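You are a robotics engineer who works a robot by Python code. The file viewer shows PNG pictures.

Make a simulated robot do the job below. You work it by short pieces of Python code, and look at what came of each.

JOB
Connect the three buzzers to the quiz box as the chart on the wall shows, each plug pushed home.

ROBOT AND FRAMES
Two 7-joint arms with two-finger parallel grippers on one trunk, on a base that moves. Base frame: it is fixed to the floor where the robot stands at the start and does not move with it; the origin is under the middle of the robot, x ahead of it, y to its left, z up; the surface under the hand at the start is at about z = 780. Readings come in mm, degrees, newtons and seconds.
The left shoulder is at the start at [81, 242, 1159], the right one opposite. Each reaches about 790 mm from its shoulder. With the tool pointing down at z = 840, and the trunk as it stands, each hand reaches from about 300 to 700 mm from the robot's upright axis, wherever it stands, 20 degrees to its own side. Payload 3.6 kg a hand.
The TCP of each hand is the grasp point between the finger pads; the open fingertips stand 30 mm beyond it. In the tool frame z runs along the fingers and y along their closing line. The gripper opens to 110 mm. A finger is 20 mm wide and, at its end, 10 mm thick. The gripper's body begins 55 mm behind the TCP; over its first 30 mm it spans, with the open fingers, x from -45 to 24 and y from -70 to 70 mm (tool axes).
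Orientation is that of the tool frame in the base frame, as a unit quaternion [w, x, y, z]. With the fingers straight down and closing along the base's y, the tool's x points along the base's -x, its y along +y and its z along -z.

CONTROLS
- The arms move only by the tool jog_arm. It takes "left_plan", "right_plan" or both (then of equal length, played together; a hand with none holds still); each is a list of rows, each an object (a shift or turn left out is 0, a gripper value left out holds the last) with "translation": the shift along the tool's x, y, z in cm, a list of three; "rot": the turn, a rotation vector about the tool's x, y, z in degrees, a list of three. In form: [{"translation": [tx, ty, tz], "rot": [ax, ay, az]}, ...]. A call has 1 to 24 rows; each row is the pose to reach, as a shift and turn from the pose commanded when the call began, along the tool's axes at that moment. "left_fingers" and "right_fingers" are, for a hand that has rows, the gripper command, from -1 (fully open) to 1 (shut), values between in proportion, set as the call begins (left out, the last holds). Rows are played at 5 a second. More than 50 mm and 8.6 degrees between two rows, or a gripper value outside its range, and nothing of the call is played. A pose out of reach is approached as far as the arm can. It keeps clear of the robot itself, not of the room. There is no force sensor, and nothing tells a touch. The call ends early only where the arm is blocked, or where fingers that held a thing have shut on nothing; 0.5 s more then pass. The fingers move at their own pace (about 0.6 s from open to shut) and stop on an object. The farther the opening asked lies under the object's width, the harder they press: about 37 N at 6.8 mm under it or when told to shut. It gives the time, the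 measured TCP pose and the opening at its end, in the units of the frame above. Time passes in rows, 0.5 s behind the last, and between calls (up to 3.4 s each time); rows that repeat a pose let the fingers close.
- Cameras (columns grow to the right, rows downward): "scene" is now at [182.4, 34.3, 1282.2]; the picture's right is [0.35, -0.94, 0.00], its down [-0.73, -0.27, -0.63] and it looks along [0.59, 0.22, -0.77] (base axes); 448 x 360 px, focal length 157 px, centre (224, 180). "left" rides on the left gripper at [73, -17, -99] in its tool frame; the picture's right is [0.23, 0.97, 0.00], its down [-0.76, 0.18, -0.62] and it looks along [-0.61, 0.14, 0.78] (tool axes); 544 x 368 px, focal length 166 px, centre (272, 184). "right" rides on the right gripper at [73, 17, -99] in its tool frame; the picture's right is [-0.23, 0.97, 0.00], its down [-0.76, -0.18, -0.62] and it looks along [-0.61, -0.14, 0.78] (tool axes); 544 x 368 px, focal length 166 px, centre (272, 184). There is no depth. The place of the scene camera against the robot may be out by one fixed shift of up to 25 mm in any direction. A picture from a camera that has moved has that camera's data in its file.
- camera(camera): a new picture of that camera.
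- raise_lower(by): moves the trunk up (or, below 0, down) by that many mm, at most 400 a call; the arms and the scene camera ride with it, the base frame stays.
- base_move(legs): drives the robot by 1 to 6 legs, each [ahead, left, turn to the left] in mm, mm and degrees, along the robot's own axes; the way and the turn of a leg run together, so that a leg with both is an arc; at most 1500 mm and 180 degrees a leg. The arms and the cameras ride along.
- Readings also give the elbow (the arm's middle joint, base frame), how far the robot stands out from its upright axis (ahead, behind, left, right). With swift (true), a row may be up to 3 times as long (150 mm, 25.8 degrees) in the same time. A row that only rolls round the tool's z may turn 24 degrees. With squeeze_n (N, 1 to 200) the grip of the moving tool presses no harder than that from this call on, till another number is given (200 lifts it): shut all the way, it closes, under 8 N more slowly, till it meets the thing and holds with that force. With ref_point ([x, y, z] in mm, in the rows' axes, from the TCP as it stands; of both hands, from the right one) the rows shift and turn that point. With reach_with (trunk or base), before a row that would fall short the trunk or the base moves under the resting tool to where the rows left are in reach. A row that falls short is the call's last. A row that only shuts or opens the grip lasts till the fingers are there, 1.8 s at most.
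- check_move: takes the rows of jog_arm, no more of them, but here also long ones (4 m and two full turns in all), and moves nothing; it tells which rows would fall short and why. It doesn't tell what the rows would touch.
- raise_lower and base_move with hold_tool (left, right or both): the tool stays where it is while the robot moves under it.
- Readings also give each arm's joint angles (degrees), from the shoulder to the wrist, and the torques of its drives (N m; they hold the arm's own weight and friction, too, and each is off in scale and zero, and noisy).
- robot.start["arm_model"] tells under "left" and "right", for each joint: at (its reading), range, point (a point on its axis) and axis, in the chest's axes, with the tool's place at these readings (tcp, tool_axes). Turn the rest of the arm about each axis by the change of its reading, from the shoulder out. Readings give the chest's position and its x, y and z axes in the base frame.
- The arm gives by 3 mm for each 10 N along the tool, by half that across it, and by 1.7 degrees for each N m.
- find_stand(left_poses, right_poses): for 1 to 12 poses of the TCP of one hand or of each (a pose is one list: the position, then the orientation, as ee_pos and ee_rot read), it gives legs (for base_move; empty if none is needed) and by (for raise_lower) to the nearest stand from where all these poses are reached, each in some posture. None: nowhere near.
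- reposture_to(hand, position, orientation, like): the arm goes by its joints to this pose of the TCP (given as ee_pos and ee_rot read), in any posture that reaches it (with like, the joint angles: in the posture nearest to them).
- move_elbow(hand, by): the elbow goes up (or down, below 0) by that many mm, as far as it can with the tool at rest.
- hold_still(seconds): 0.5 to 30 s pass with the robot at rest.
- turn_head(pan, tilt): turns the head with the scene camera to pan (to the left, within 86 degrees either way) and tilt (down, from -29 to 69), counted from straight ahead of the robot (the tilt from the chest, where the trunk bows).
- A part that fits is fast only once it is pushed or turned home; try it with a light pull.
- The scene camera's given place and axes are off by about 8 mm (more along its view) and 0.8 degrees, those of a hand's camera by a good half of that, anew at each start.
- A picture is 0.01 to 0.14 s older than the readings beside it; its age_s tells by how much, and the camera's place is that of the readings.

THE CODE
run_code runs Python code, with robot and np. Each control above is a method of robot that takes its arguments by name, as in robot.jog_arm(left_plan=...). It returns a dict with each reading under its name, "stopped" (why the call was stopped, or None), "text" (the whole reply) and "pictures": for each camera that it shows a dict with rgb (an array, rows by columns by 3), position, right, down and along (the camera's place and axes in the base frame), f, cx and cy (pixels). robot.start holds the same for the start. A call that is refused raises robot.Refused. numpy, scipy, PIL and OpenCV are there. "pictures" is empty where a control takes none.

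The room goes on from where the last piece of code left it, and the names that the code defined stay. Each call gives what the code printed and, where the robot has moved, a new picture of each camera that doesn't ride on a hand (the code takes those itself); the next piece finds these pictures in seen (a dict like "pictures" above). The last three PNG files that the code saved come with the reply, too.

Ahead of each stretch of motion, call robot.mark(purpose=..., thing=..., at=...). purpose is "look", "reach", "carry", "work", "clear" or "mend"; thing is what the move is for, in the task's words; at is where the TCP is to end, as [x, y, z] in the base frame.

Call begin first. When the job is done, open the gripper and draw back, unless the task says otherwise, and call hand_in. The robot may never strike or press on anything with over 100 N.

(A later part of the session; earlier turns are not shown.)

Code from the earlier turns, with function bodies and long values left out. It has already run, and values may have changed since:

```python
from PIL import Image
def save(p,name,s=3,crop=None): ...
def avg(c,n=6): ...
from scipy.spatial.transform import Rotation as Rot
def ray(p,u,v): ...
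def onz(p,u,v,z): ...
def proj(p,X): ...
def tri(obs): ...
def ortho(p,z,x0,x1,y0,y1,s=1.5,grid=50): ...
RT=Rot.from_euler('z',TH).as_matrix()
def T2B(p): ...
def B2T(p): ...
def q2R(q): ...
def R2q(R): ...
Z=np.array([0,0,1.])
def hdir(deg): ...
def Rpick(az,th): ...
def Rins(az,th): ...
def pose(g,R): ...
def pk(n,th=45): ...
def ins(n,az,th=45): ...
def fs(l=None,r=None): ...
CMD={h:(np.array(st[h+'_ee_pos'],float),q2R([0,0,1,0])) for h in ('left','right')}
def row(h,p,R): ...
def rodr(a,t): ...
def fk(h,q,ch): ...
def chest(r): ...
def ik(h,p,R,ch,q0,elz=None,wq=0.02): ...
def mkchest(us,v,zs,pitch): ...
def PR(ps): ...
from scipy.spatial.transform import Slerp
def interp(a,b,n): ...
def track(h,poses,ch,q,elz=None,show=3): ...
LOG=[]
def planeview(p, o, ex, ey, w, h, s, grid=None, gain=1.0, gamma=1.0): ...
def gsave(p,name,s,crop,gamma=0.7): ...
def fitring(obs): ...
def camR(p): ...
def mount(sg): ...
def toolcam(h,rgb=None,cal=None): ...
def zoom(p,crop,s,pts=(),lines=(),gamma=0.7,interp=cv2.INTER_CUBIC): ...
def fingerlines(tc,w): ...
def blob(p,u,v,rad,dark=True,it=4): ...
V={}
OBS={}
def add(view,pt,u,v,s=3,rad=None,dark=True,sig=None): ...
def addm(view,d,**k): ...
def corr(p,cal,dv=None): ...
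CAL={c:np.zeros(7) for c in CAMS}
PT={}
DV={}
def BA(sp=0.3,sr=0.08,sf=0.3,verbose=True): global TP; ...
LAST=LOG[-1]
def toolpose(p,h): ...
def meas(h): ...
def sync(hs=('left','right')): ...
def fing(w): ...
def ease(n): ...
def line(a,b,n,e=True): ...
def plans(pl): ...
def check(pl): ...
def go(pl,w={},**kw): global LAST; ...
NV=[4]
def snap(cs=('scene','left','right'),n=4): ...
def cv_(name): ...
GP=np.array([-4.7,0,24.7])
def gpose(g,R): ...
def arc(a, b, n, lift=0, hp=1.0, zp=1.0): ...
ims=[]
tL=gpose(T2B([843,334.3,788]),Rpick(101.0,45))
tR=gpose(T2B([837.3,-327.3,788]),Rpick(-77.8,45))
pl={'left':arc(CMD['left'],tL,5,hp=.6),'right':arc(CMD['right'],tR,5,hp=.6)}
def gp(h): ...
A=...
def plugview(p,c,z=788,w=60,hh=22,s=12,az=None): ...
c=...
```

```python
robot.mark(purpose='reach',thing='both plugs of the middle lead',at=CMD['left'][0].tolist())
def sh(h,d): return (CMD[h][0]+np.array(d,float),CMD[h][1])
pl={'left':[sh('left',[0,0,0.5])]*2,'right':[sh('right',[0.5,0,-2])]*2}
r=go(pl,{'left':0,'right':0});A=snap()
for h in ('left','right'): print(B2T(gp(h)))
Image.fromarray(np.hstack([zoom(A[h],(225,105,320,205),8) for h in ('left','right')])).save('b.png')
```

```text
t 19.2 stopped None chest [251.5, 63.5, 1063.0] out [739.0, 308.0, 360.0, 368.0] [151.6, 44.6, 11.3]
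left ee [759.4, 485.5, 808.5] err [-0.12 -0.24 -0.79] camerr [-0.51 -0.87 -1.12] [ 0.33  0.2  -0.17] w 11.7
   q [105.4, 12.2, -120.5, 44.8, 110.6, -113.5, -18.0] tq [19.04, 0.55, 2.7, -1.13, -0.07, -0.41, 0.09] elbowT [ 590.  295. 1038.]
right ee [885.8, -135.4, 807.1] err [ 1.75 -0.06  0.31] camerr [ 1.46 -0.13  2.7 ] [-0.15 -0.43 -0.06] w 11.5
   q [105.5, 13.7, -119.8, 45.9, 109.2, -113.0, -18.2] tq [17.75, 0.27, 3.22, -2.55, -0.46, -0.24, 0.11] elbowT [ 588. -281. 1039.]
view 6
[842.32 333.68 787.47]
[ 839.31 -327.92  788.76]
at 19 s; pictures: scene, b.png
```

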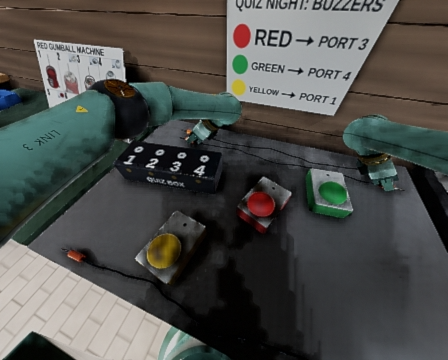

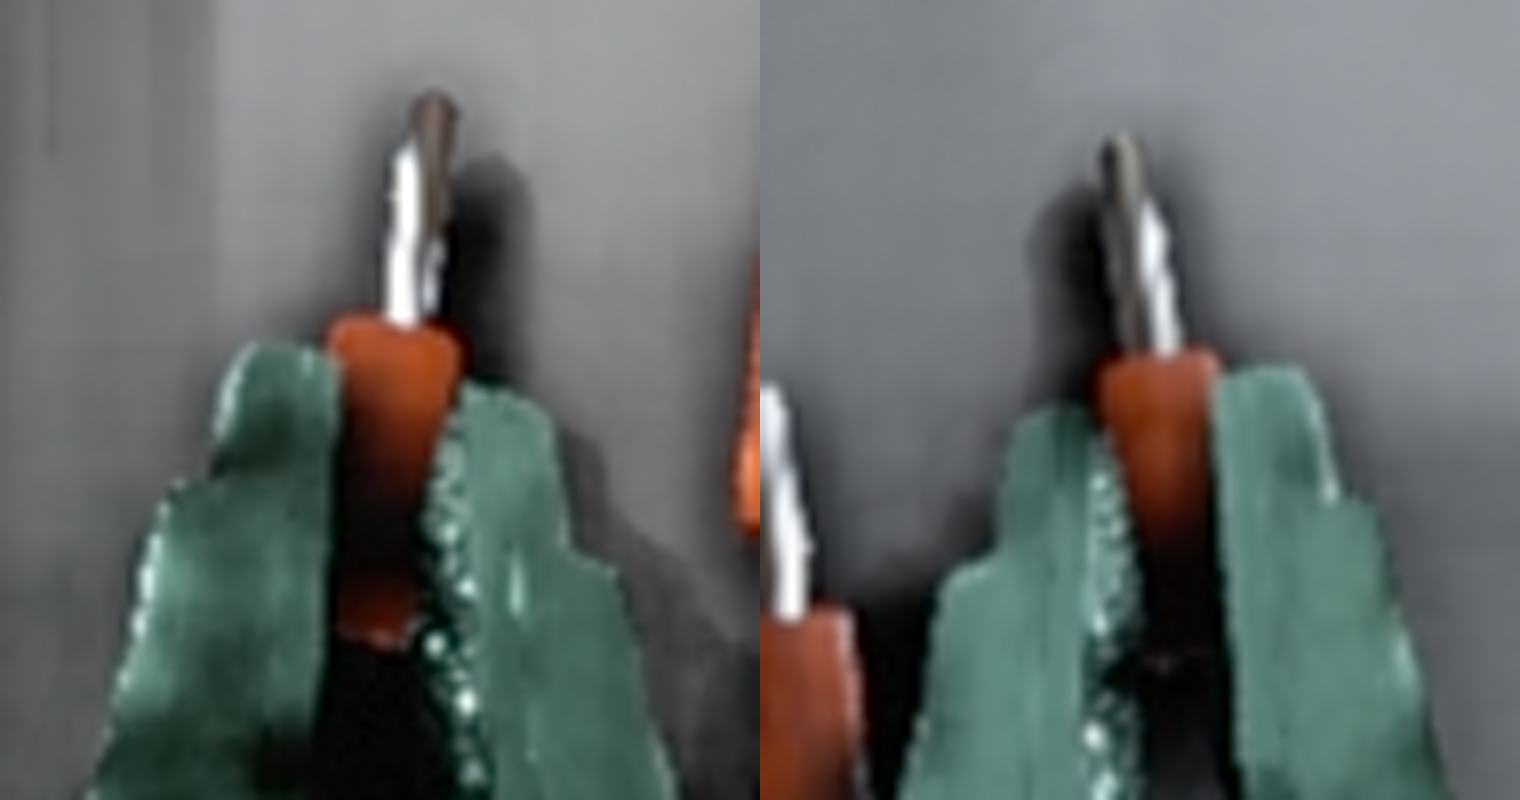

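```python
AX=np.array([1,0,1])/np.sqrt(2)
def bez(P,t):
    P=[np.array(p,float) for p in P]
    while len(P)>1: P=[a*(1-t)+b*t for a,b in zip(P[:-1],P[1:])]
    return P[0]
def curve(h,ctrl,R1,n,t0=0.05,t1=0.95):
    p0,R0=CMD[h];g0=p0+R0@GP;sl=Slerp([0,1],Rot.from_matrix([R0,R1]));out=[]
    for t,tl in zip(ease(n),np.linspace(0,1,n+1)[1:]):
        s=np.clip((tl-t0)/(t1-t0),0,1);s=min(1,0.65*s+0.35*(3*s*s-2*s**3))
        out.append(gpose(bez([g0]+ctrl,t),sl(s).as_matrix()))
    return out
def cgp(h): return CMD[h][0]+CMD[h][1]@GP
def show(pl):
    for h in pl:
        print(h);pp=CMD[h]
        for p,R in pl[h]:
            print('  gp',B2T(p+R@GP).round(),'tip',B2T(p+R@(GP+48.5*AX)).round(),'step %.0f %.1f'%(np.linalg.norm(p-pp[0]),np.degrees(Rot.from_matrix(R@pp[1].T).magnitude())));pp=(p,R)
gs=np.array([*PT['gs'][:2],823.8]);p4=PT['p4']
eL=p4+Z*(48.5+16);eR=gs+Z*(48.5+16)
pl={'left':curve('left',[cgp('left')+T2B([0,-25,150]),eL+T2B([20,10,55]),eL],Rins(11.8-70,45),17),
    'right':curve('right',[cgp('right')+T2B([0,25,130]),eR+T2B([5,-20,55]),eR],Rins(11.8+85,45),17)}
show(pl);c=check(pl);print(c)
if 'every row' in c:
    robot.mark(purpose='carry',thing='plugs of the middle lead to port 4 and the green buzzer',at=pl['left'][-1][0].tolist())
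    r=go(pl);A=snap()
    for c in ('scene','left','right'): save(A[c],c+'.png',3)
```

```text
left
  gp [843. 331. 804.] tip [843. 380. 803.] step 15 0.6
  gp [841. 327. 822.] tip [841. 376. 817.] step 19 4.4
  gp [837. 321. 841.] tip [837. 369. 833.] step 21 5.1
  gp [832. 314. 861.] tip [830. 361. 848.] step 22 5.7
  gp [824. 305. 880.] tip [822. 350. 863.] step 23 6.2
  gp [813. 294. 898.] tip [811. 337. 875.] step 23 6.6
  gp [801. 282. 913.] tip [798. 322. 886.] step 22 6.8
  gp [787. 270. 926.] tip [784. 306. 894.] step 21 7.0
  gp [773. 258. 935.] tip [769. 290. 899.] step 20 7.1
  gp [758. 246. 941.] tip [755. 273. 901.] step 18 7.0
  gp [745. 235. 943.] tip [742. 258. 901.] step 17 6.8
  gp [733. 226. 943.] tip [730. 243. 898.] step 15 6.6
  gp [722. 218. 940.] tip [720. 231. 894.] step 13 6.2
  gp [714. 212. 936.] tip [713. 221. 888.] step 11 5.7
  gp [708. 208. 930.] tip [708. 212. 882.] step 10 5.1
  gp [704. 206. 925.] tip [704. 206. 876.] step 9 4.4
  gp [702. 204. 919.] tip [702. 204. 871.] step 6 0.6
right
  gp [ 838. -324.  799.] tip [ 838. -373.  799.] step 13 0.6
  gp [ 837. -320.  815.] tip [ 837. -368.  810.] step 17 4.3
  gp [ 836. -313.  831.] tip [ 836. -360.  823.] step 19 5.0
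  gp [ 834. -303.  848.] tip [ 834. -350.  836.] step 20 5.6
  gp [ 831. -291.  865.] tip [ 830. -336.  847.] step 20 6.1
  gp [ 827. -277.  880.] tip [ 827. -320.  857.] step 20 6.4
  gp [ 823. -261.  893.] tip [ 822. -301.  865.] step 19 6.7
  gp [ 818. -244.  903.] tip [ 817. -280.  870.] step 18 6.9
  gp [ 813. -226.  910.] tip [ 812. -258.  873.] step 17 6.9
  gp [ 808. -209.  914.] tip [ 807. -237.  874.] step 15 6.9
  gp [ 803. -194.  915.] tip [ 802. -216.  872.] step 14 6.7
  gp [ 799. -180.  914.] tip [ 798. -198.  869.] step 12 6.4
  gp [ 796. -168.  910.] tip [ 795. -181.  864.] step 11 6.1
  gp [ 793. -159.  905.] tip [ 793. -168.  858.] step 10 5.6
  gp [ 791. -153.  900.] tip [ 791. -157.  851.] step 9 5.0
  gp [ 790. -149.  894.] tip [ 790. -149.  845.] step 8 4.3
  gp [ 789. -146.  888.] tip [ 789. -146.  840.] step 6 0.6
every row is in reach
t 23.1 stopped None chest [250.5, 63.8, 1062.2] out [687.0, 308.0, 589.0, 507.0] [151.6, 44.6, 11.3]
left ee [633.9, 363.8, 932.2] err [-0.32  2.5  -1.13] camerr [-2.04  1.24 -1.06] [ 0.32 -0.26 -0.16] w 11.7
   q [109.5, 68.8, -91.9, 112.7, 130.5, -59.5, -18.3] tq [11.96, -1.06, 6.75, 0.16, 0.42, 0.51, 0.03] elbowT [ 420.  535. 1065.]
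right ee [806.7, -1.7, 902.8] err [1.83 0.67 0.36] camerr [2.55 0.06 1.51] [-0.28 -0.41 -0.02] w 11.5
   q [100.0, 44.4, -83.1, 77.4, 144.4, -77.4, -38.7] tq [16.78, 2.1, 6.6, 0.49, 0.43, 0.37, 0.14] elbowT [ 517. -431. 1034.]
view 7
at 23 s; pictures: scene, scene.png, left.png, right.png
```

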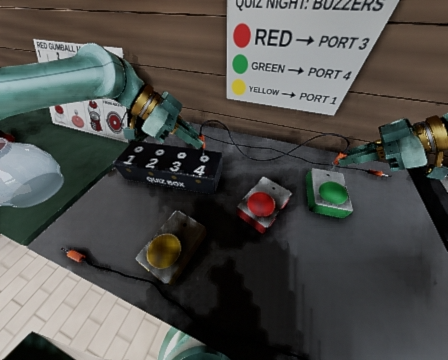

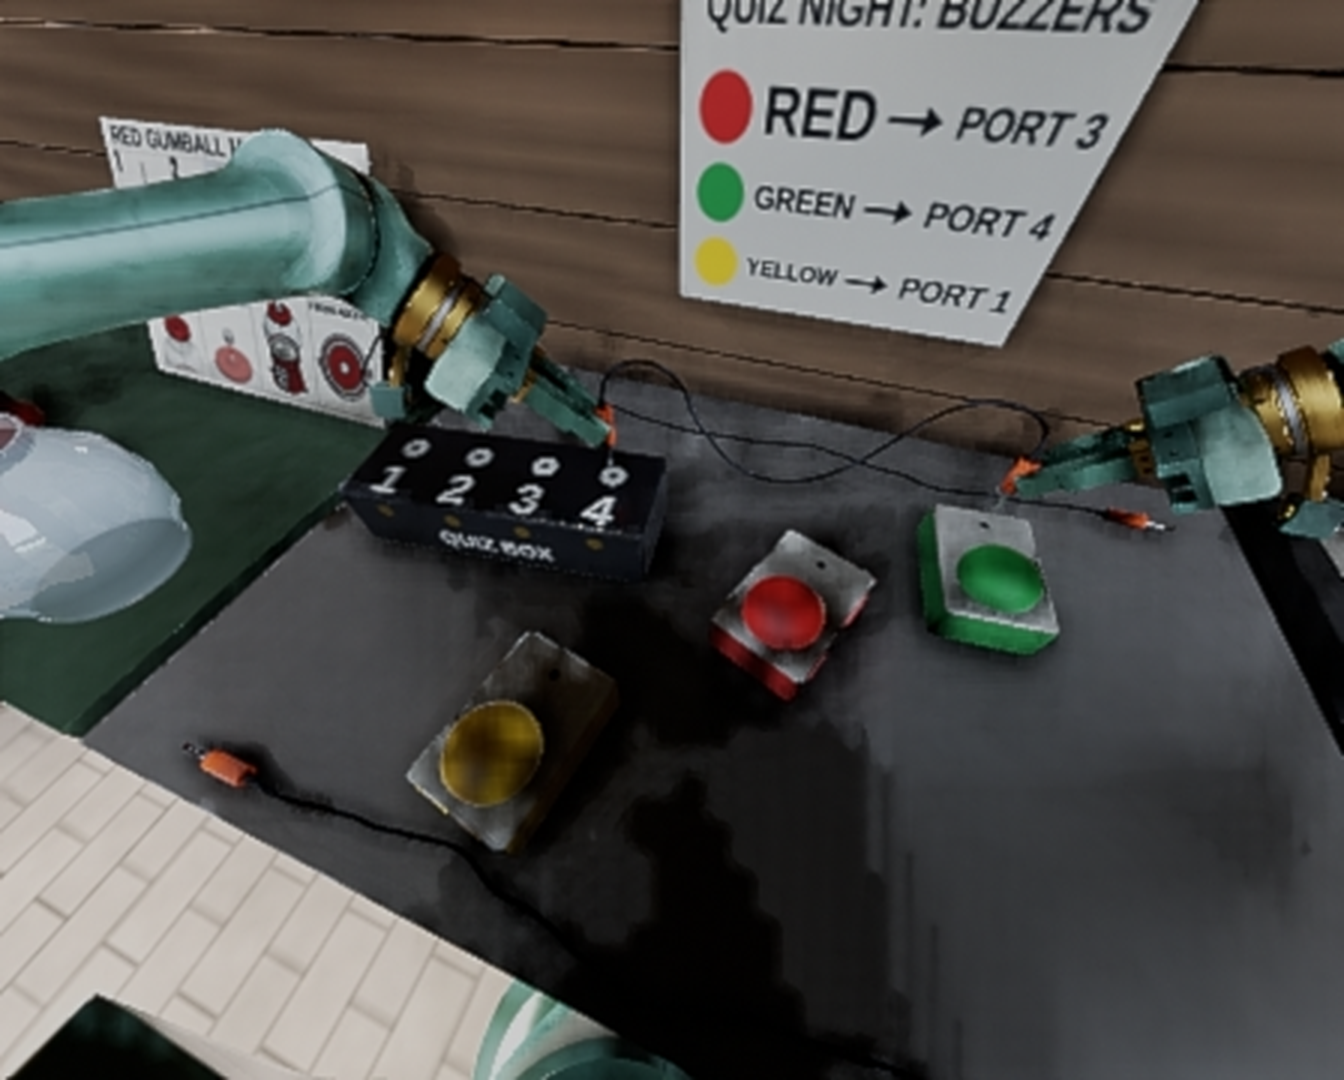

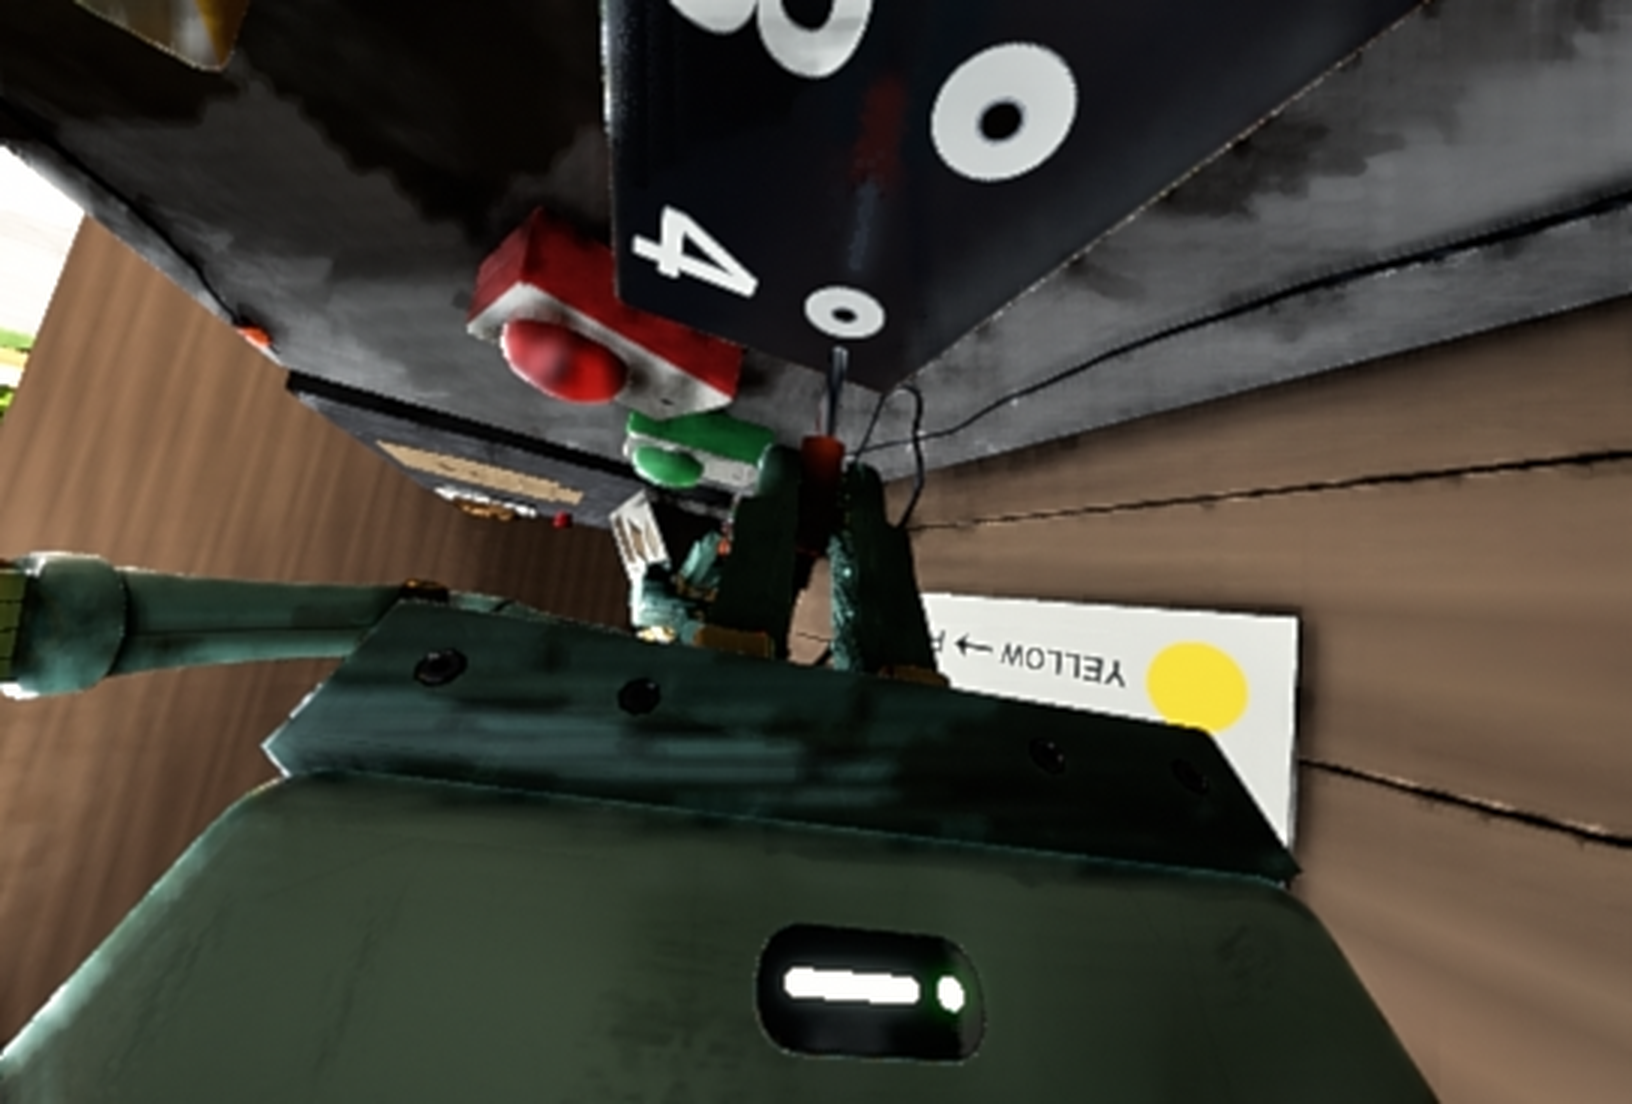

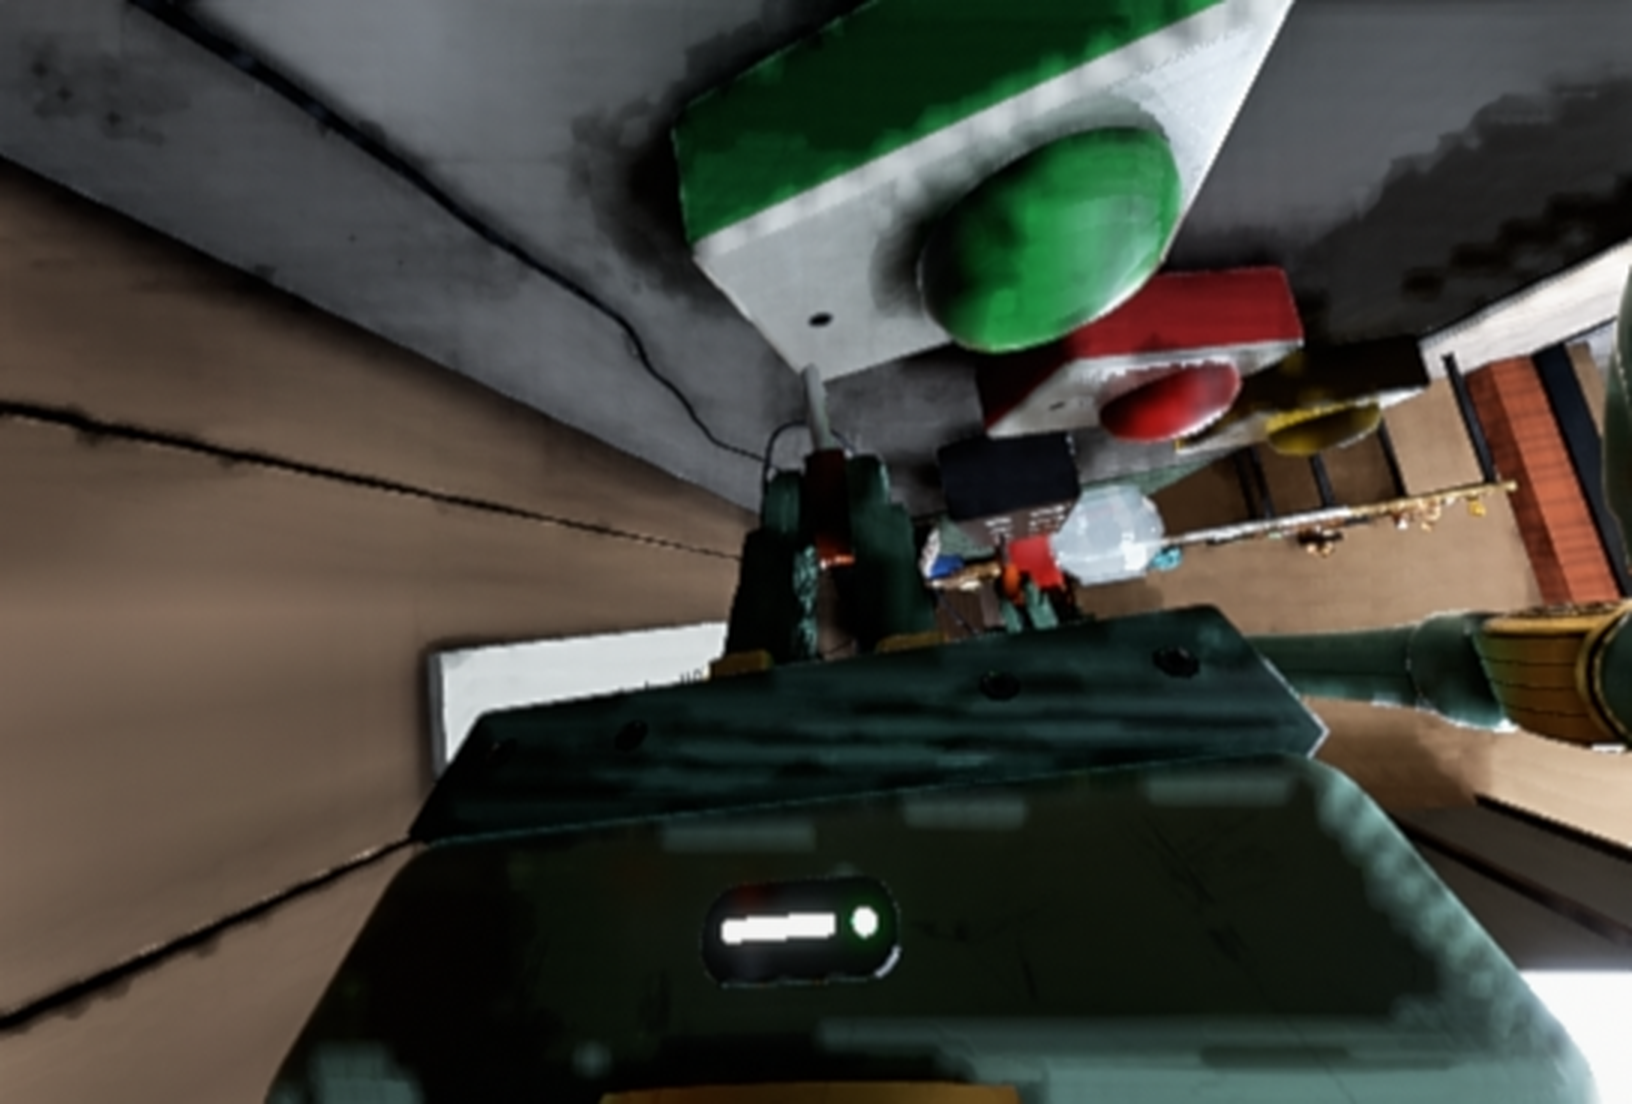

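```python
add('L7','p4',844,314,rad=16,dark=False);add('L7','p3',1000,121,rad=11)
add('L7','p4',844,314,rad=5.5)
add('R7','gs',821,319,rad=7);add('R7','rs',1058,406,sig=.5);add('L7','rs',668,403,sig=.7);add('L7','chBL',1298,618);add('L7','chY',1197,686)
add('R5','cFR',329,227,s=2);add('L5','cFL',798,74,s=2)
add('L5','midL',225+377/8,115+408/8,s=1,sig=.5);add('R5','midR',225+(1172-760)/8,115+428/8,s=1,sig=.6);add('L5','farL',654,306,s=2)
# buzzer top corners (green): far right corner, red: corners
add('R7','gc1',694,248,sig=.8);add('S3','gc1',1027,517,sig=.8)
BA(sp=0.8,sr=0.15,verbose=('p3','p4','gs','rs','ys','farL','midL','midR'))
print({k:v.round(1).tolist() for k,v in DV.items()})
def cvv(name): return corr(V[name][1],CAL[V[name][0]],DV.get(name))
def tpv(name):
    h=V[name][0];return toolpose(corr(V[name][1],np.zeros(7),DV.get(name)),h)
BX=np.array([-1,0,1])/np.sqrt(2) # away from the camera
def pluglines(tc,front=20.5,db=0,dy=0,tilt=0,yaw=0):
    a=AX+BX*np.radians(tilt)+np.array([0,1,0])*np.radians(yaw);o=GP+BX*db+[0,dy,0];Y=np.array([0,1,0.])
    return [proj(tc,[o+a*s+Y*y for s,y in [(front-34,7.3),(front,7.3),(front,3.1),(front+28,3.1),(front+28,-3.1),(front,-3.1),(front,-7.3),(front-34,-7.3),(front-34,7.3)]]),proj(tc,[o+a*(front+30),o+a*(front+90)])]
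ims=[]
for v,n in (('L7','p4'),('R7','gs')):
    h=V[v][0];p,R=tpv(v);d=R.T@(PT[n]-p)-GP;print(v,'hole: along',d@AX,'lat',d[1],'depth',d@BX)
    tc=corr(toolcam(h),CAL[h])
    ims.append(np.vstack([zoom(V[v][1],(245,80,305,195),7,gamma=.5),]));ims.append(zoom(V[v][1],(245,80,305,195),7,lines=pluglines(tc),pts=[OBS[(v,n)]],gamma=.5))
Image.fromarray(np.hstack(ims)).save('a.png')
Image.fromarray(np.hstack([zoom(A['scene'],(185,125,225,170),18,gamma=.6),zoom(A['scene'],(315,140,355,185),18,gamma=.6)])).save('b.png')
```

```text
chi2 91.5508853542666 dof 208
scene [11.67 -6.66 13.02 -0.53  0.02  0.24  0.18] [1.5  1.79 1.75 0.2  0.16 0.14 0.3 ]
left [ 0.99 -1.53  1.03 -0.05 -0.31 -0.65  0.06] [0.26 0.34 0.43 0.12 0.1  0.08 0.23]
right [-3.79 -1.75 -5.59  0.16 -0.14 -0.22 -0.23] [0.27 0.39 0.47 0.15 0.1  0.09 0.25]
farL [799.2  532.88 788.26] [891.28 358.18] [1.26 1.34 1.98]
gs [799.5   18.71 826.5 ] [ 786.43 -145.18] [0.78 0.8  0.87]
midL [756.35 501.94 786.48] [843.01 336.66] [0.68 0.79 1.46]
midR [ 888.06 -151.48  789.66] [ 838.31 -329.89] [0.95 0.89 2.59]
p3 [621.07 408.99 855.14] [691.58 273.34] [0.42 0.45 0.61]
p4 [644.97 343.31 855.38] [701.55 204.16] [0.46 0.51 0.61]
rs [672.44 135.89 825.88] [686.02  -4.5 ] [0.95 0.85 1.06]
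ys [467.45 273.89 824.59] [513.58 172.51] [0.49 0.58 0.85]
{'L0': [0.2, -0.3, -0.2, 0.0, -0.1, -0.0], 'L1': [-0.3, 0.0, -0.2, -0.0, 0.1, 0.0], 'L2': [0.3, -0.1, -0.1, -0.0, 0.0, 0.0], 'L3': [-0.1, 0.1, -0.1, 0.1, 0.0, -0.1], 'R0': [-0.1, 0.1, 0.4, 0.0, 0.0, 0.0], 'R1': [-0.1, 0.2, -0.0, 0.0, 0.0, -0.0], 'R2': [0.2, 0.1, 0.0, 0.0, -0.0, 0.0], 'R3': [-0.1, -0.1, 0.3, -0.0, 0.0, 0.0], 'S0': [0.4, 0.2, -0.0, 0.0, -0.1, -0.0], 'S3': [-0.3, -0.3, 0.0, -0.1, 0.1, 0.0], 'L4': [0.2, -0.2, 0.2, -0.1, 0.0, -0.0], 'R4': [0.6, -0.2, -0.2, -0.0, -0.1, -0.2], 'L5': [-0.1, -0.3, 0.4, 0.1, -0.0, 0.1], 'L7': [-0.1, 1.2, -0.4, 0.1, -0.0, 0.1], 'R5': [-0.5, -0.1, 0.2, -0.0, 0.0, 0.1], 'R7': [0.0, -0.1, -0.3, -0.1, -0.0, 0.0]}
L7 hole: along 62.441807481341044 lat -0.20153910738915418 depth 3.5402653257494348
R7 hole: along 62.66599888273343 lat 5.943125128617195 depth 1.6755256411540707
at 23 s; pictures: a.png, b.png
```

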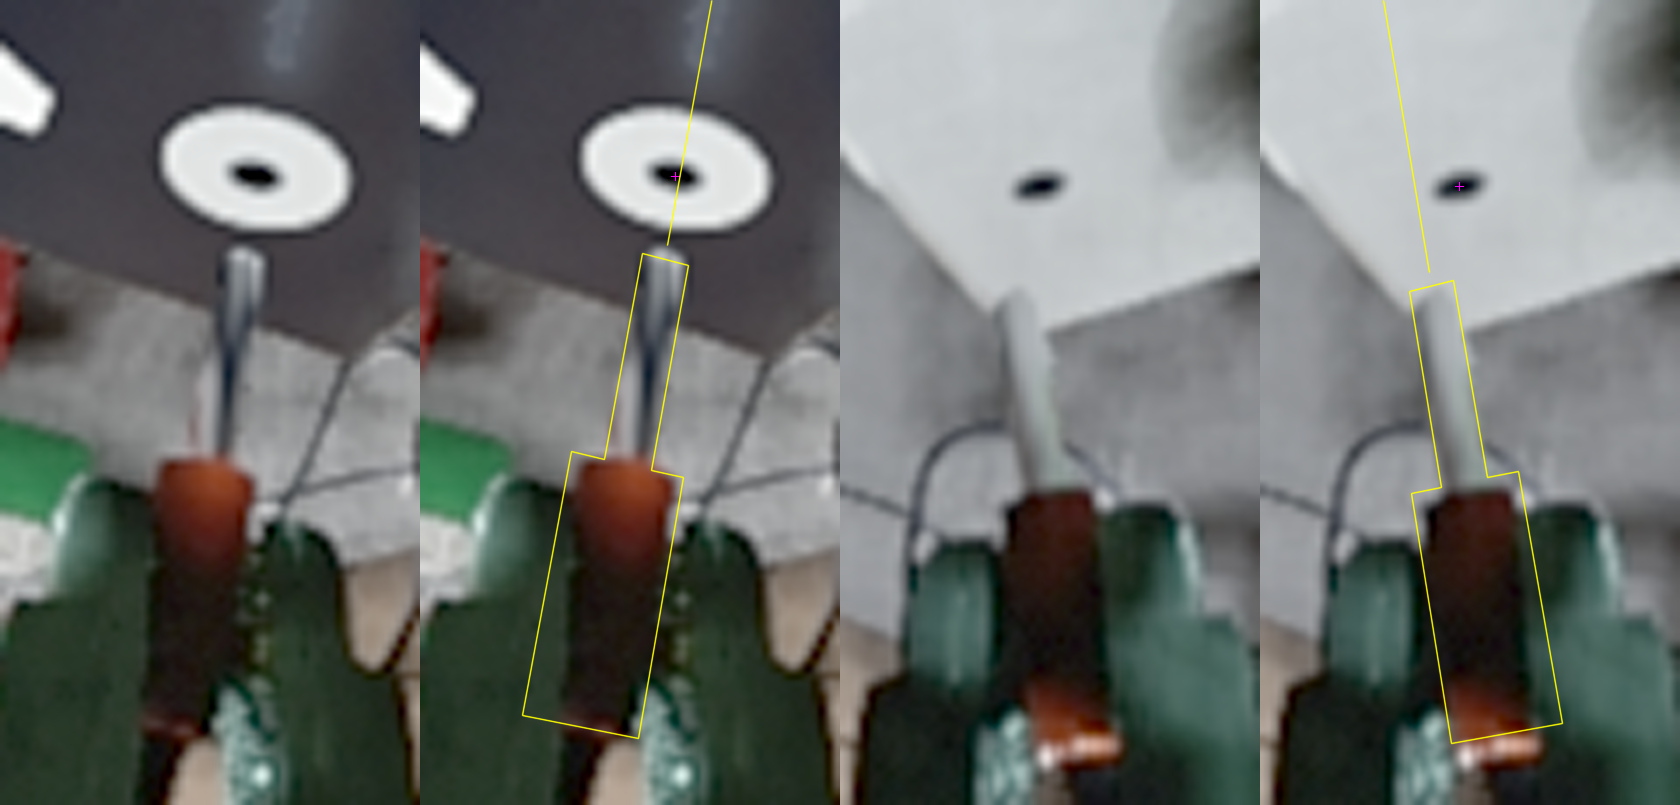

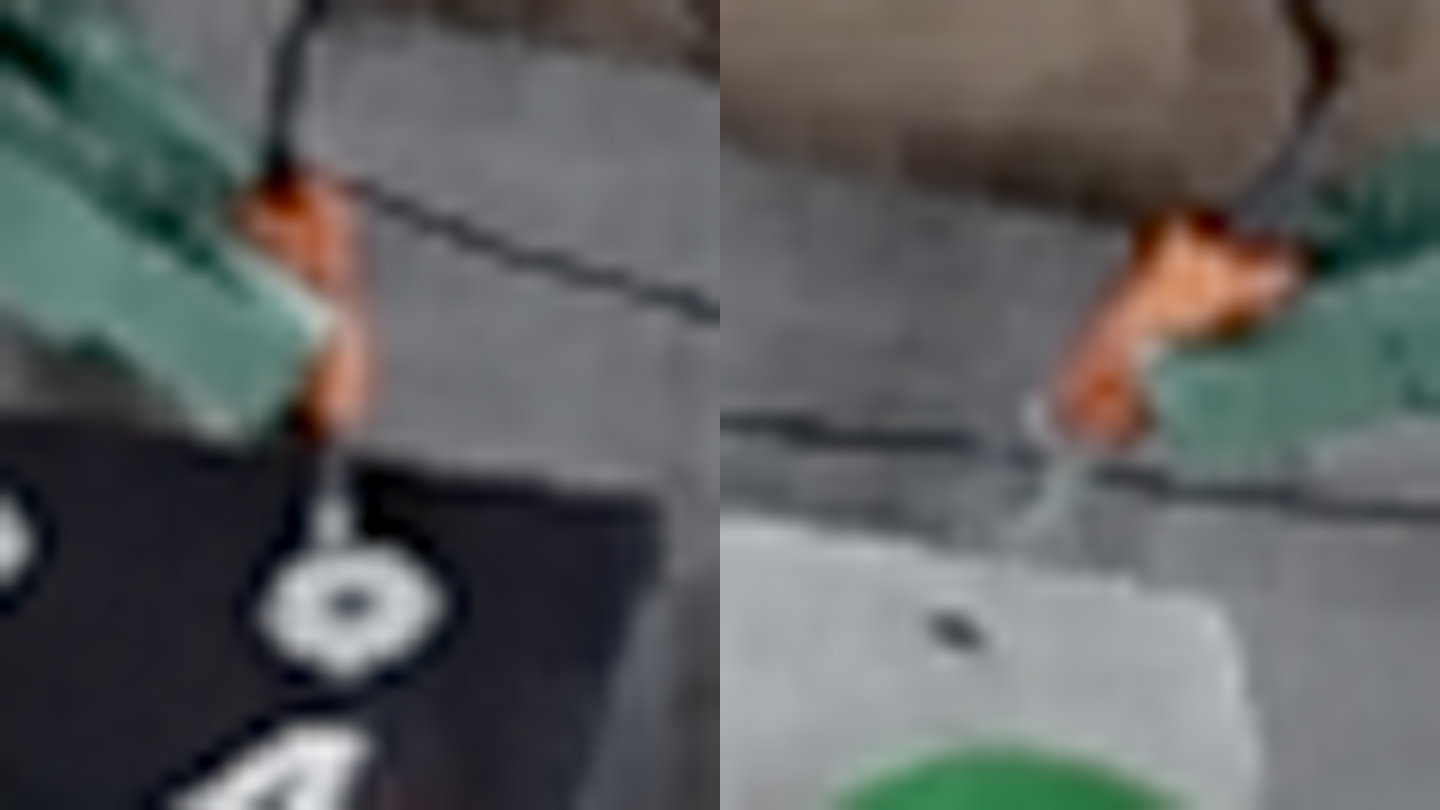

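```python
YY=np.array([0,1.,0])
def tsh(h,along=0,lat=0,depth=0): return (CMD[h][0]+CMD[h][1]@(AX*along+YY*lat+BX*depth),CMD[h][1])
robot.mark(purpose='carry',thing='plugs of the middle lead to port 4 and the green buzzer',at=tsh('left',10.5,-0.3,3.4)[0].tolist())
pl={'left':arc(CMD['left'],tsh('left',10.5,-0.3,3.4),3,hp=.6),'right':arc(CMD['right'],tsh('right',11,5.8,2.0),3,hp=.6)}
r=go(pl);A=snap();i=NV[0]-1
def holerel(v,n,rad,guess=None):
    h=V[v][0];p=cv_(v);uv=proj(p,PT[n]) if guess is None else guess
    if rad: uv=blob(p,*uv,rad)
    X=onz(p,*uv,PT[n][2]);tp,R=toolpose(V[v][1],h);d=R.T@(X-tp)-GP;d0=R.T@(PT[n]-tp)-GP
    print(v,n,'seen: along %.1f lat %.1f depth %.1f | by pose: lat %.1f depth %.1f'%(d@AX,d[1],d@BX,d0[1],d0@BX),np.round(uv,2));return uv
def panel(items,crop=(245,85,305,175),s=7,gamma=.5):
    ims=[]
    for v,uv in items:
        tc=corr(toolcam(V[v][0]),CAL[V[v][0]])
        ims+=[zoom(V[v][1],crop,s,gamma=gamma),zoom(V[v][1],crop,s,lines=pluglines(tc),pts=[uv] if uv is not None else [],gamma=gamma)]
    Image.fromarray(np.hstack(ims)).save('a.png')
def scenepanel(sv,items):
    p=cv_(sv);ims=[]
    for h,n in items:
        tp,R=meas(h);c=proj(p,PT[n]+Z*20);ax=[tp+R@(GP+AX*s) for s in (-13.5,20.5,48.5)]
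        ims.append(zoom(p,(c[0]-20,c[1]-22,c[0]+20,c[1]+22),18,pts=list(proj(p,ax))+[proj(p,PT[n])],gamma=.6))
    Image.fromarray(np.hstack(ims)).save('b.png')
panel([('L%d'%i,holerel('L%d'%i,'p4',5)),('R%d'%i,holerel('R%d'%i,'gs',6))]);scenepanel('S%d'%i,[('left','p4'),('right','gs')])
```

```text
t 24.5 stopped None chest [250.8, 63.8, 1062.2] out [682.0, 308.0, 587.0, 510.0] [151.6, 44.6, 11.3]
left ee [634.8, 360.2, 920.1] err [-0.95  1.95 -2.73] camerr [-1.71  1.37 -1.47] [ 0.29 -0.22 -0.17] w 11.7
   q [108.0, 68.3, -92.3, 112.8, 128.8, -57.8, -18.8] tq [12.31, -0.63, 6.76, 0.41, 0.3, 0.58, 0.09] elbowT [ 426.  531. 1062.]
right ee [802.0, 0.2, 889.7] err [ 3.12  1.27 -1.74] camerr [ 1.64  0.96 -1.28] [-0.27 -0.47 -0.1 ] w 11.5
   q [98.5, 44.9, -83.1, 79.1, 142.9, -75.5, -39.2] tq [16.51, 1.31, 6.82, 0.54, 0.36, 0.39, 0.14] elbowT [ 515. -431. 1029.]
view 8
L8 p4 seen: along 51.8 lat 0.3 depth 1.0 | by pose: lat 0.4 depth -1.0 [280.72 114.35]
R8 gs seen: along 49.4 lat 0.2 depth -1.1 | by pose: lat -0.7 depth -1.6 [269.41 119.39]
at 24 s; pictures: scene, a.png, b.png
```

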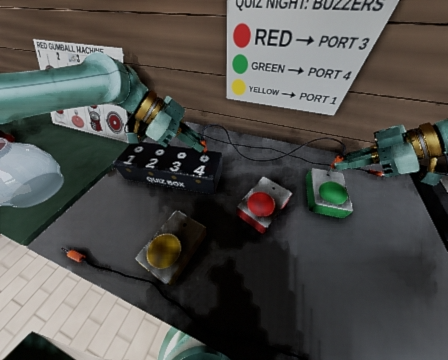

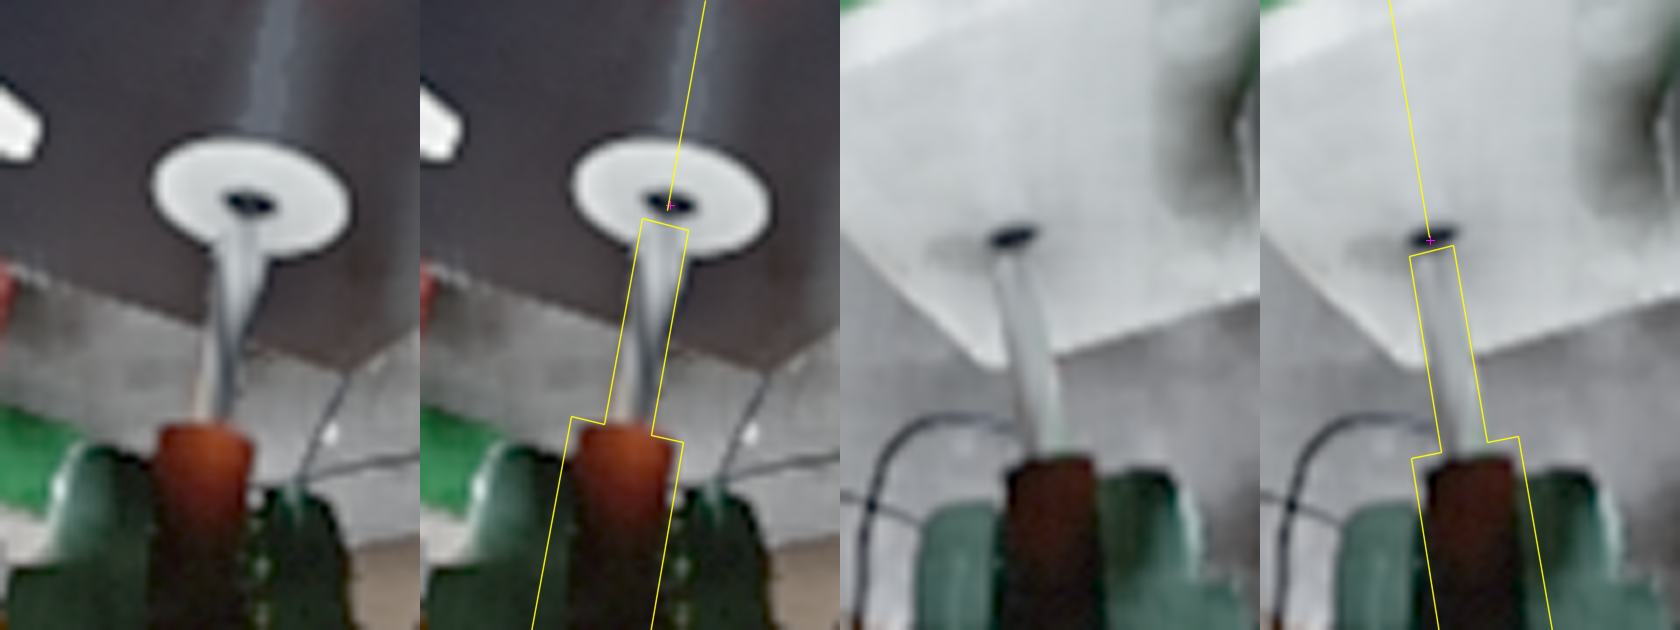

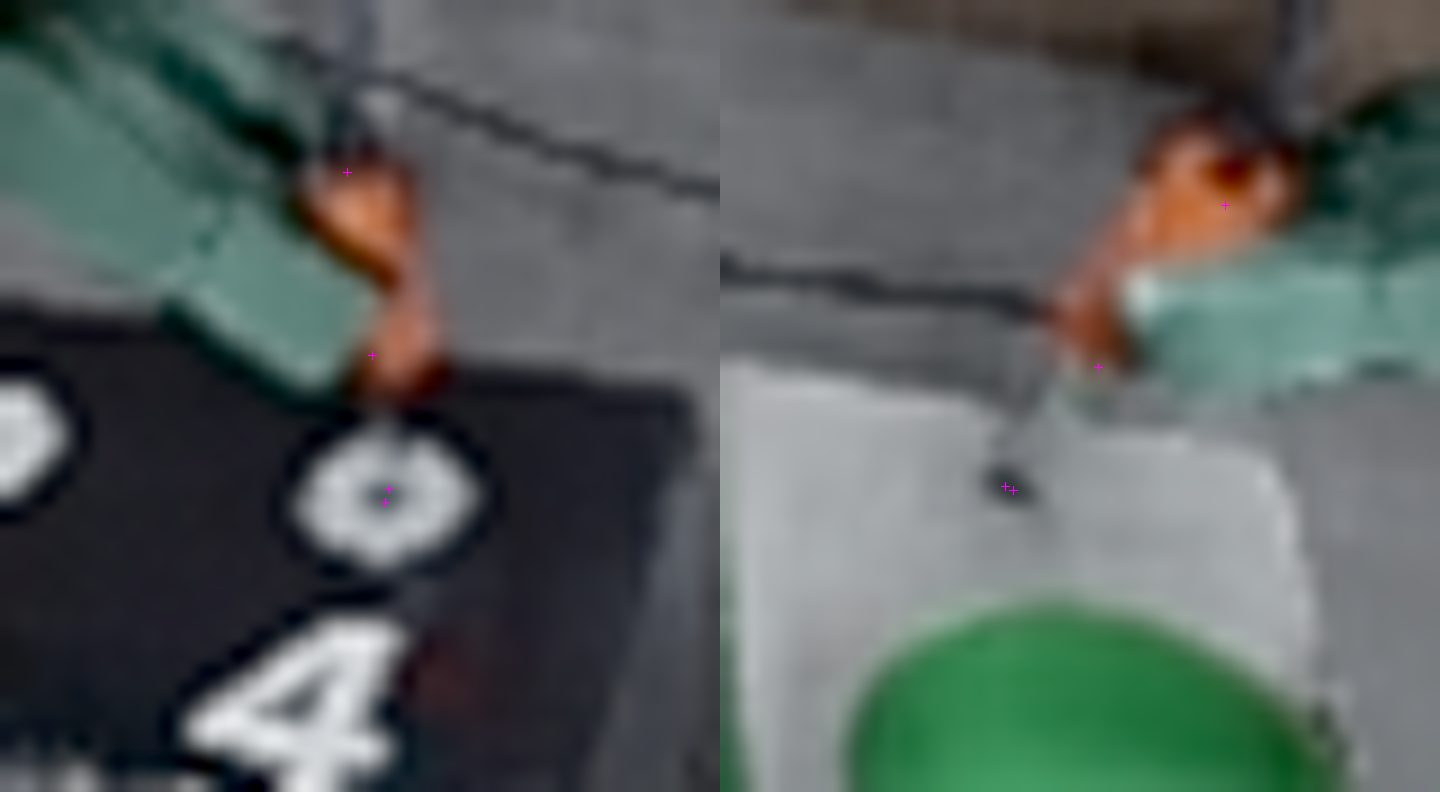

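```python
def force(h,r,r0):
    p,R,pts,ax=fk(h,r[h+'_joint angles'],chest(r));g=p+R@(GP+AX*25)
    J=np.array([np.cross(a,g-q)/1000 for a,q in zip(ax,pts)]);dt=np.array(r[h+'_joint torques'])-r0[h+'_joint torques']
    w=1/np.array([.7,.7,.4,.4,.12,.12,.1]);return -np.linalg.lstsq(J*w[:,None],dt*w,rcond=None)[0]
def rep(hs,ref):
    for h in hs:
        f=CMD[h][1].T@force(h,LAST,ref);print(h,'force on hand: along %.1f lat %.1f depth %.1f'%(f@AX,f[1],f@BX))
REF=LAST
robot.mark(purpose='work',thing='push the plugs into port 4 and the green buzzer',at=tsh('left',33)[0].tolist())
pl={h:line(CMD[h],tsh(h,9),3) for h in ('left','right')}
r=go(pl);rep(pl,REF);A=snap();i=NV[0]-1
panel([('L%d'%i,holerel('L%d'%i,'p4',0)),('R%d'%i,holerel('R%d'%i,'gs',0))])
```

```text
t 25.5 stopped None chest [249.5, 63.3, 1062.2] out [681.0, 308.0, 588.0, 510.0] [151.6, 44.7, 11.3]
left ee [634.2, 359.5, 916.8] err [-1.55  1.25  2.97] camerr [-1.92  1.35  4.32] [ 0.15 -0.84  0.07] w 11.7
   q [107.1, 68.4, -92.1, 112.9, 127.9, -56.5, -19.4] tq [7.19, -1.31, 2.81, 1.61, 0.09, -0.72, 0.11] elbowT [ 423.  530. 1059.]
right ee [802.2, -0.5, 886.0] err [3.32 0.57 3.56] camerr [ 1.47 -0.65  3.98] [-0.02 -0.68  0.06] w 11.5
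   q [97.6, 44.9, -82.8, 78.8, 142.6, -75.0, -40.1] tq [12.02, 1.56, 3.97, 0.52, -0.26, -0.15, 0.07] elbowT [ 517. -430. 1023.]
left force on hand: along -9.7 lat 2.5 depth -0.7
right force on hand: along -7.1 lat 0.0 depth -1.3
view 9
L9 p4 seen: along 48.7 lat -0.0 depth -1.4 | by pose: lat -0.0 depth -1.4 [280.39 116.05]
R9 gs seen: along 45.8 lat -0.9 depth -0.3 | by pose: lat -0.9 depth -0.3 [269.   123.65]
at 26 s; pictures: scene, a.png
```

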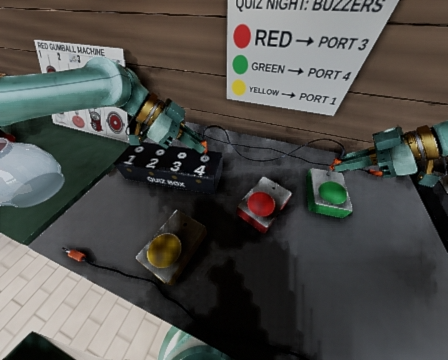

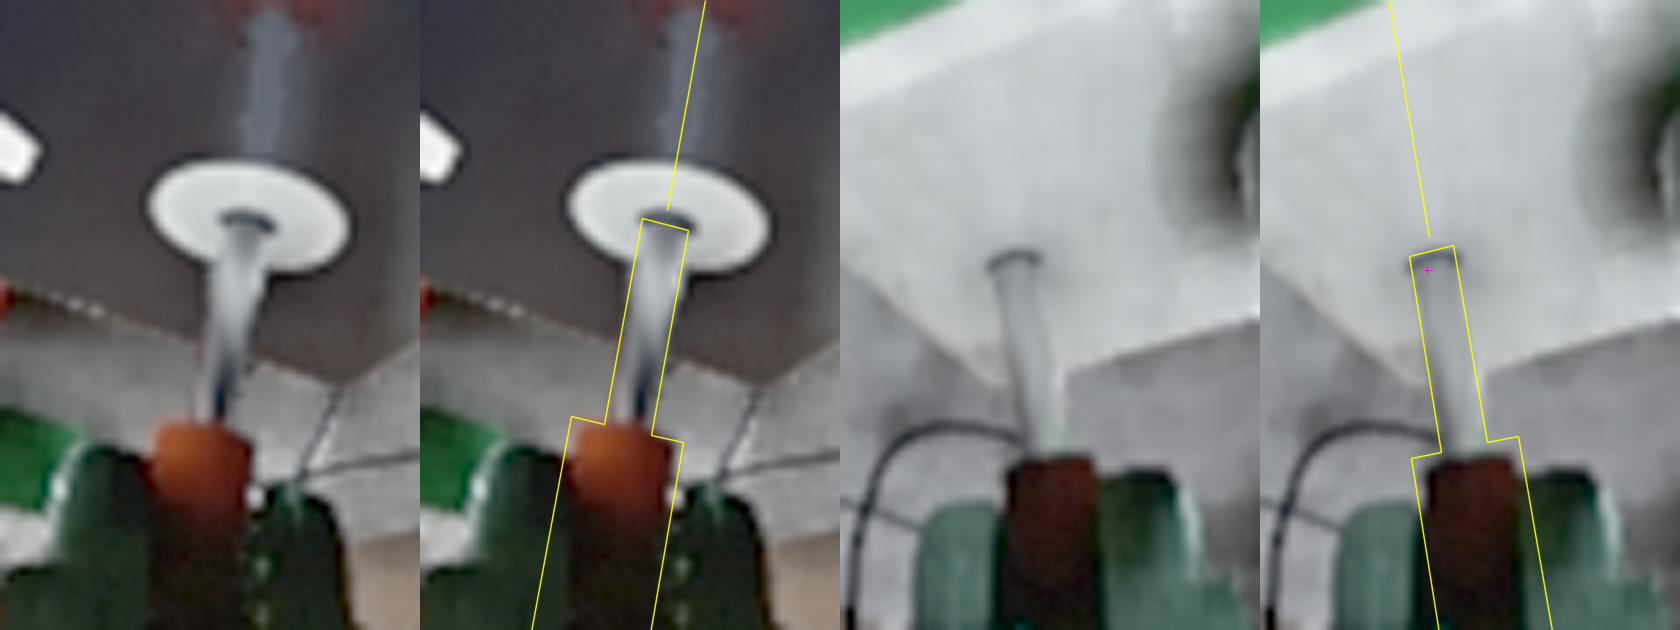

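```python
def zz(vs,crop=(262,105,298,135),s=20,gamma=1.0,name='a.png'):
    Image.fromarray(np.vstack([np.hstack([zoom(V[v][1],np.array(crop)+([0,0,0,0] if v[0]=='L' else [-11,4,-11,4]),s,gamma=gamma) for v in row_]) for row_ in vs])).save(name)
zz([['L8','L9'],['R8','R9']])
scenepanel('S9',[('left','p4'),('right','gs')])
for v in ('L7','L8','L9'):
    p=cv_(v);uv=blob(p,*proj(p,PT['p3']),11);print(v,uv,B2T(onz(p,*uv,PT['p3'][2])-PT['p3']))
```

```text
L7 (np.float64(333.65547448892033), np.float64(40.44895016247156)) [-0.08 -1.67  0.  ]
L8 (np.float64(335.2399778538039), np.float64(52.659825495914575)) [ 0.45 -1.12  0.  ]
L9 (np.float64(335.66922678036417), np.float64(57.97826112007375)) [ 0.87 -0.79  0.  ]
at 26 s; pictures: a.png, b.png
```

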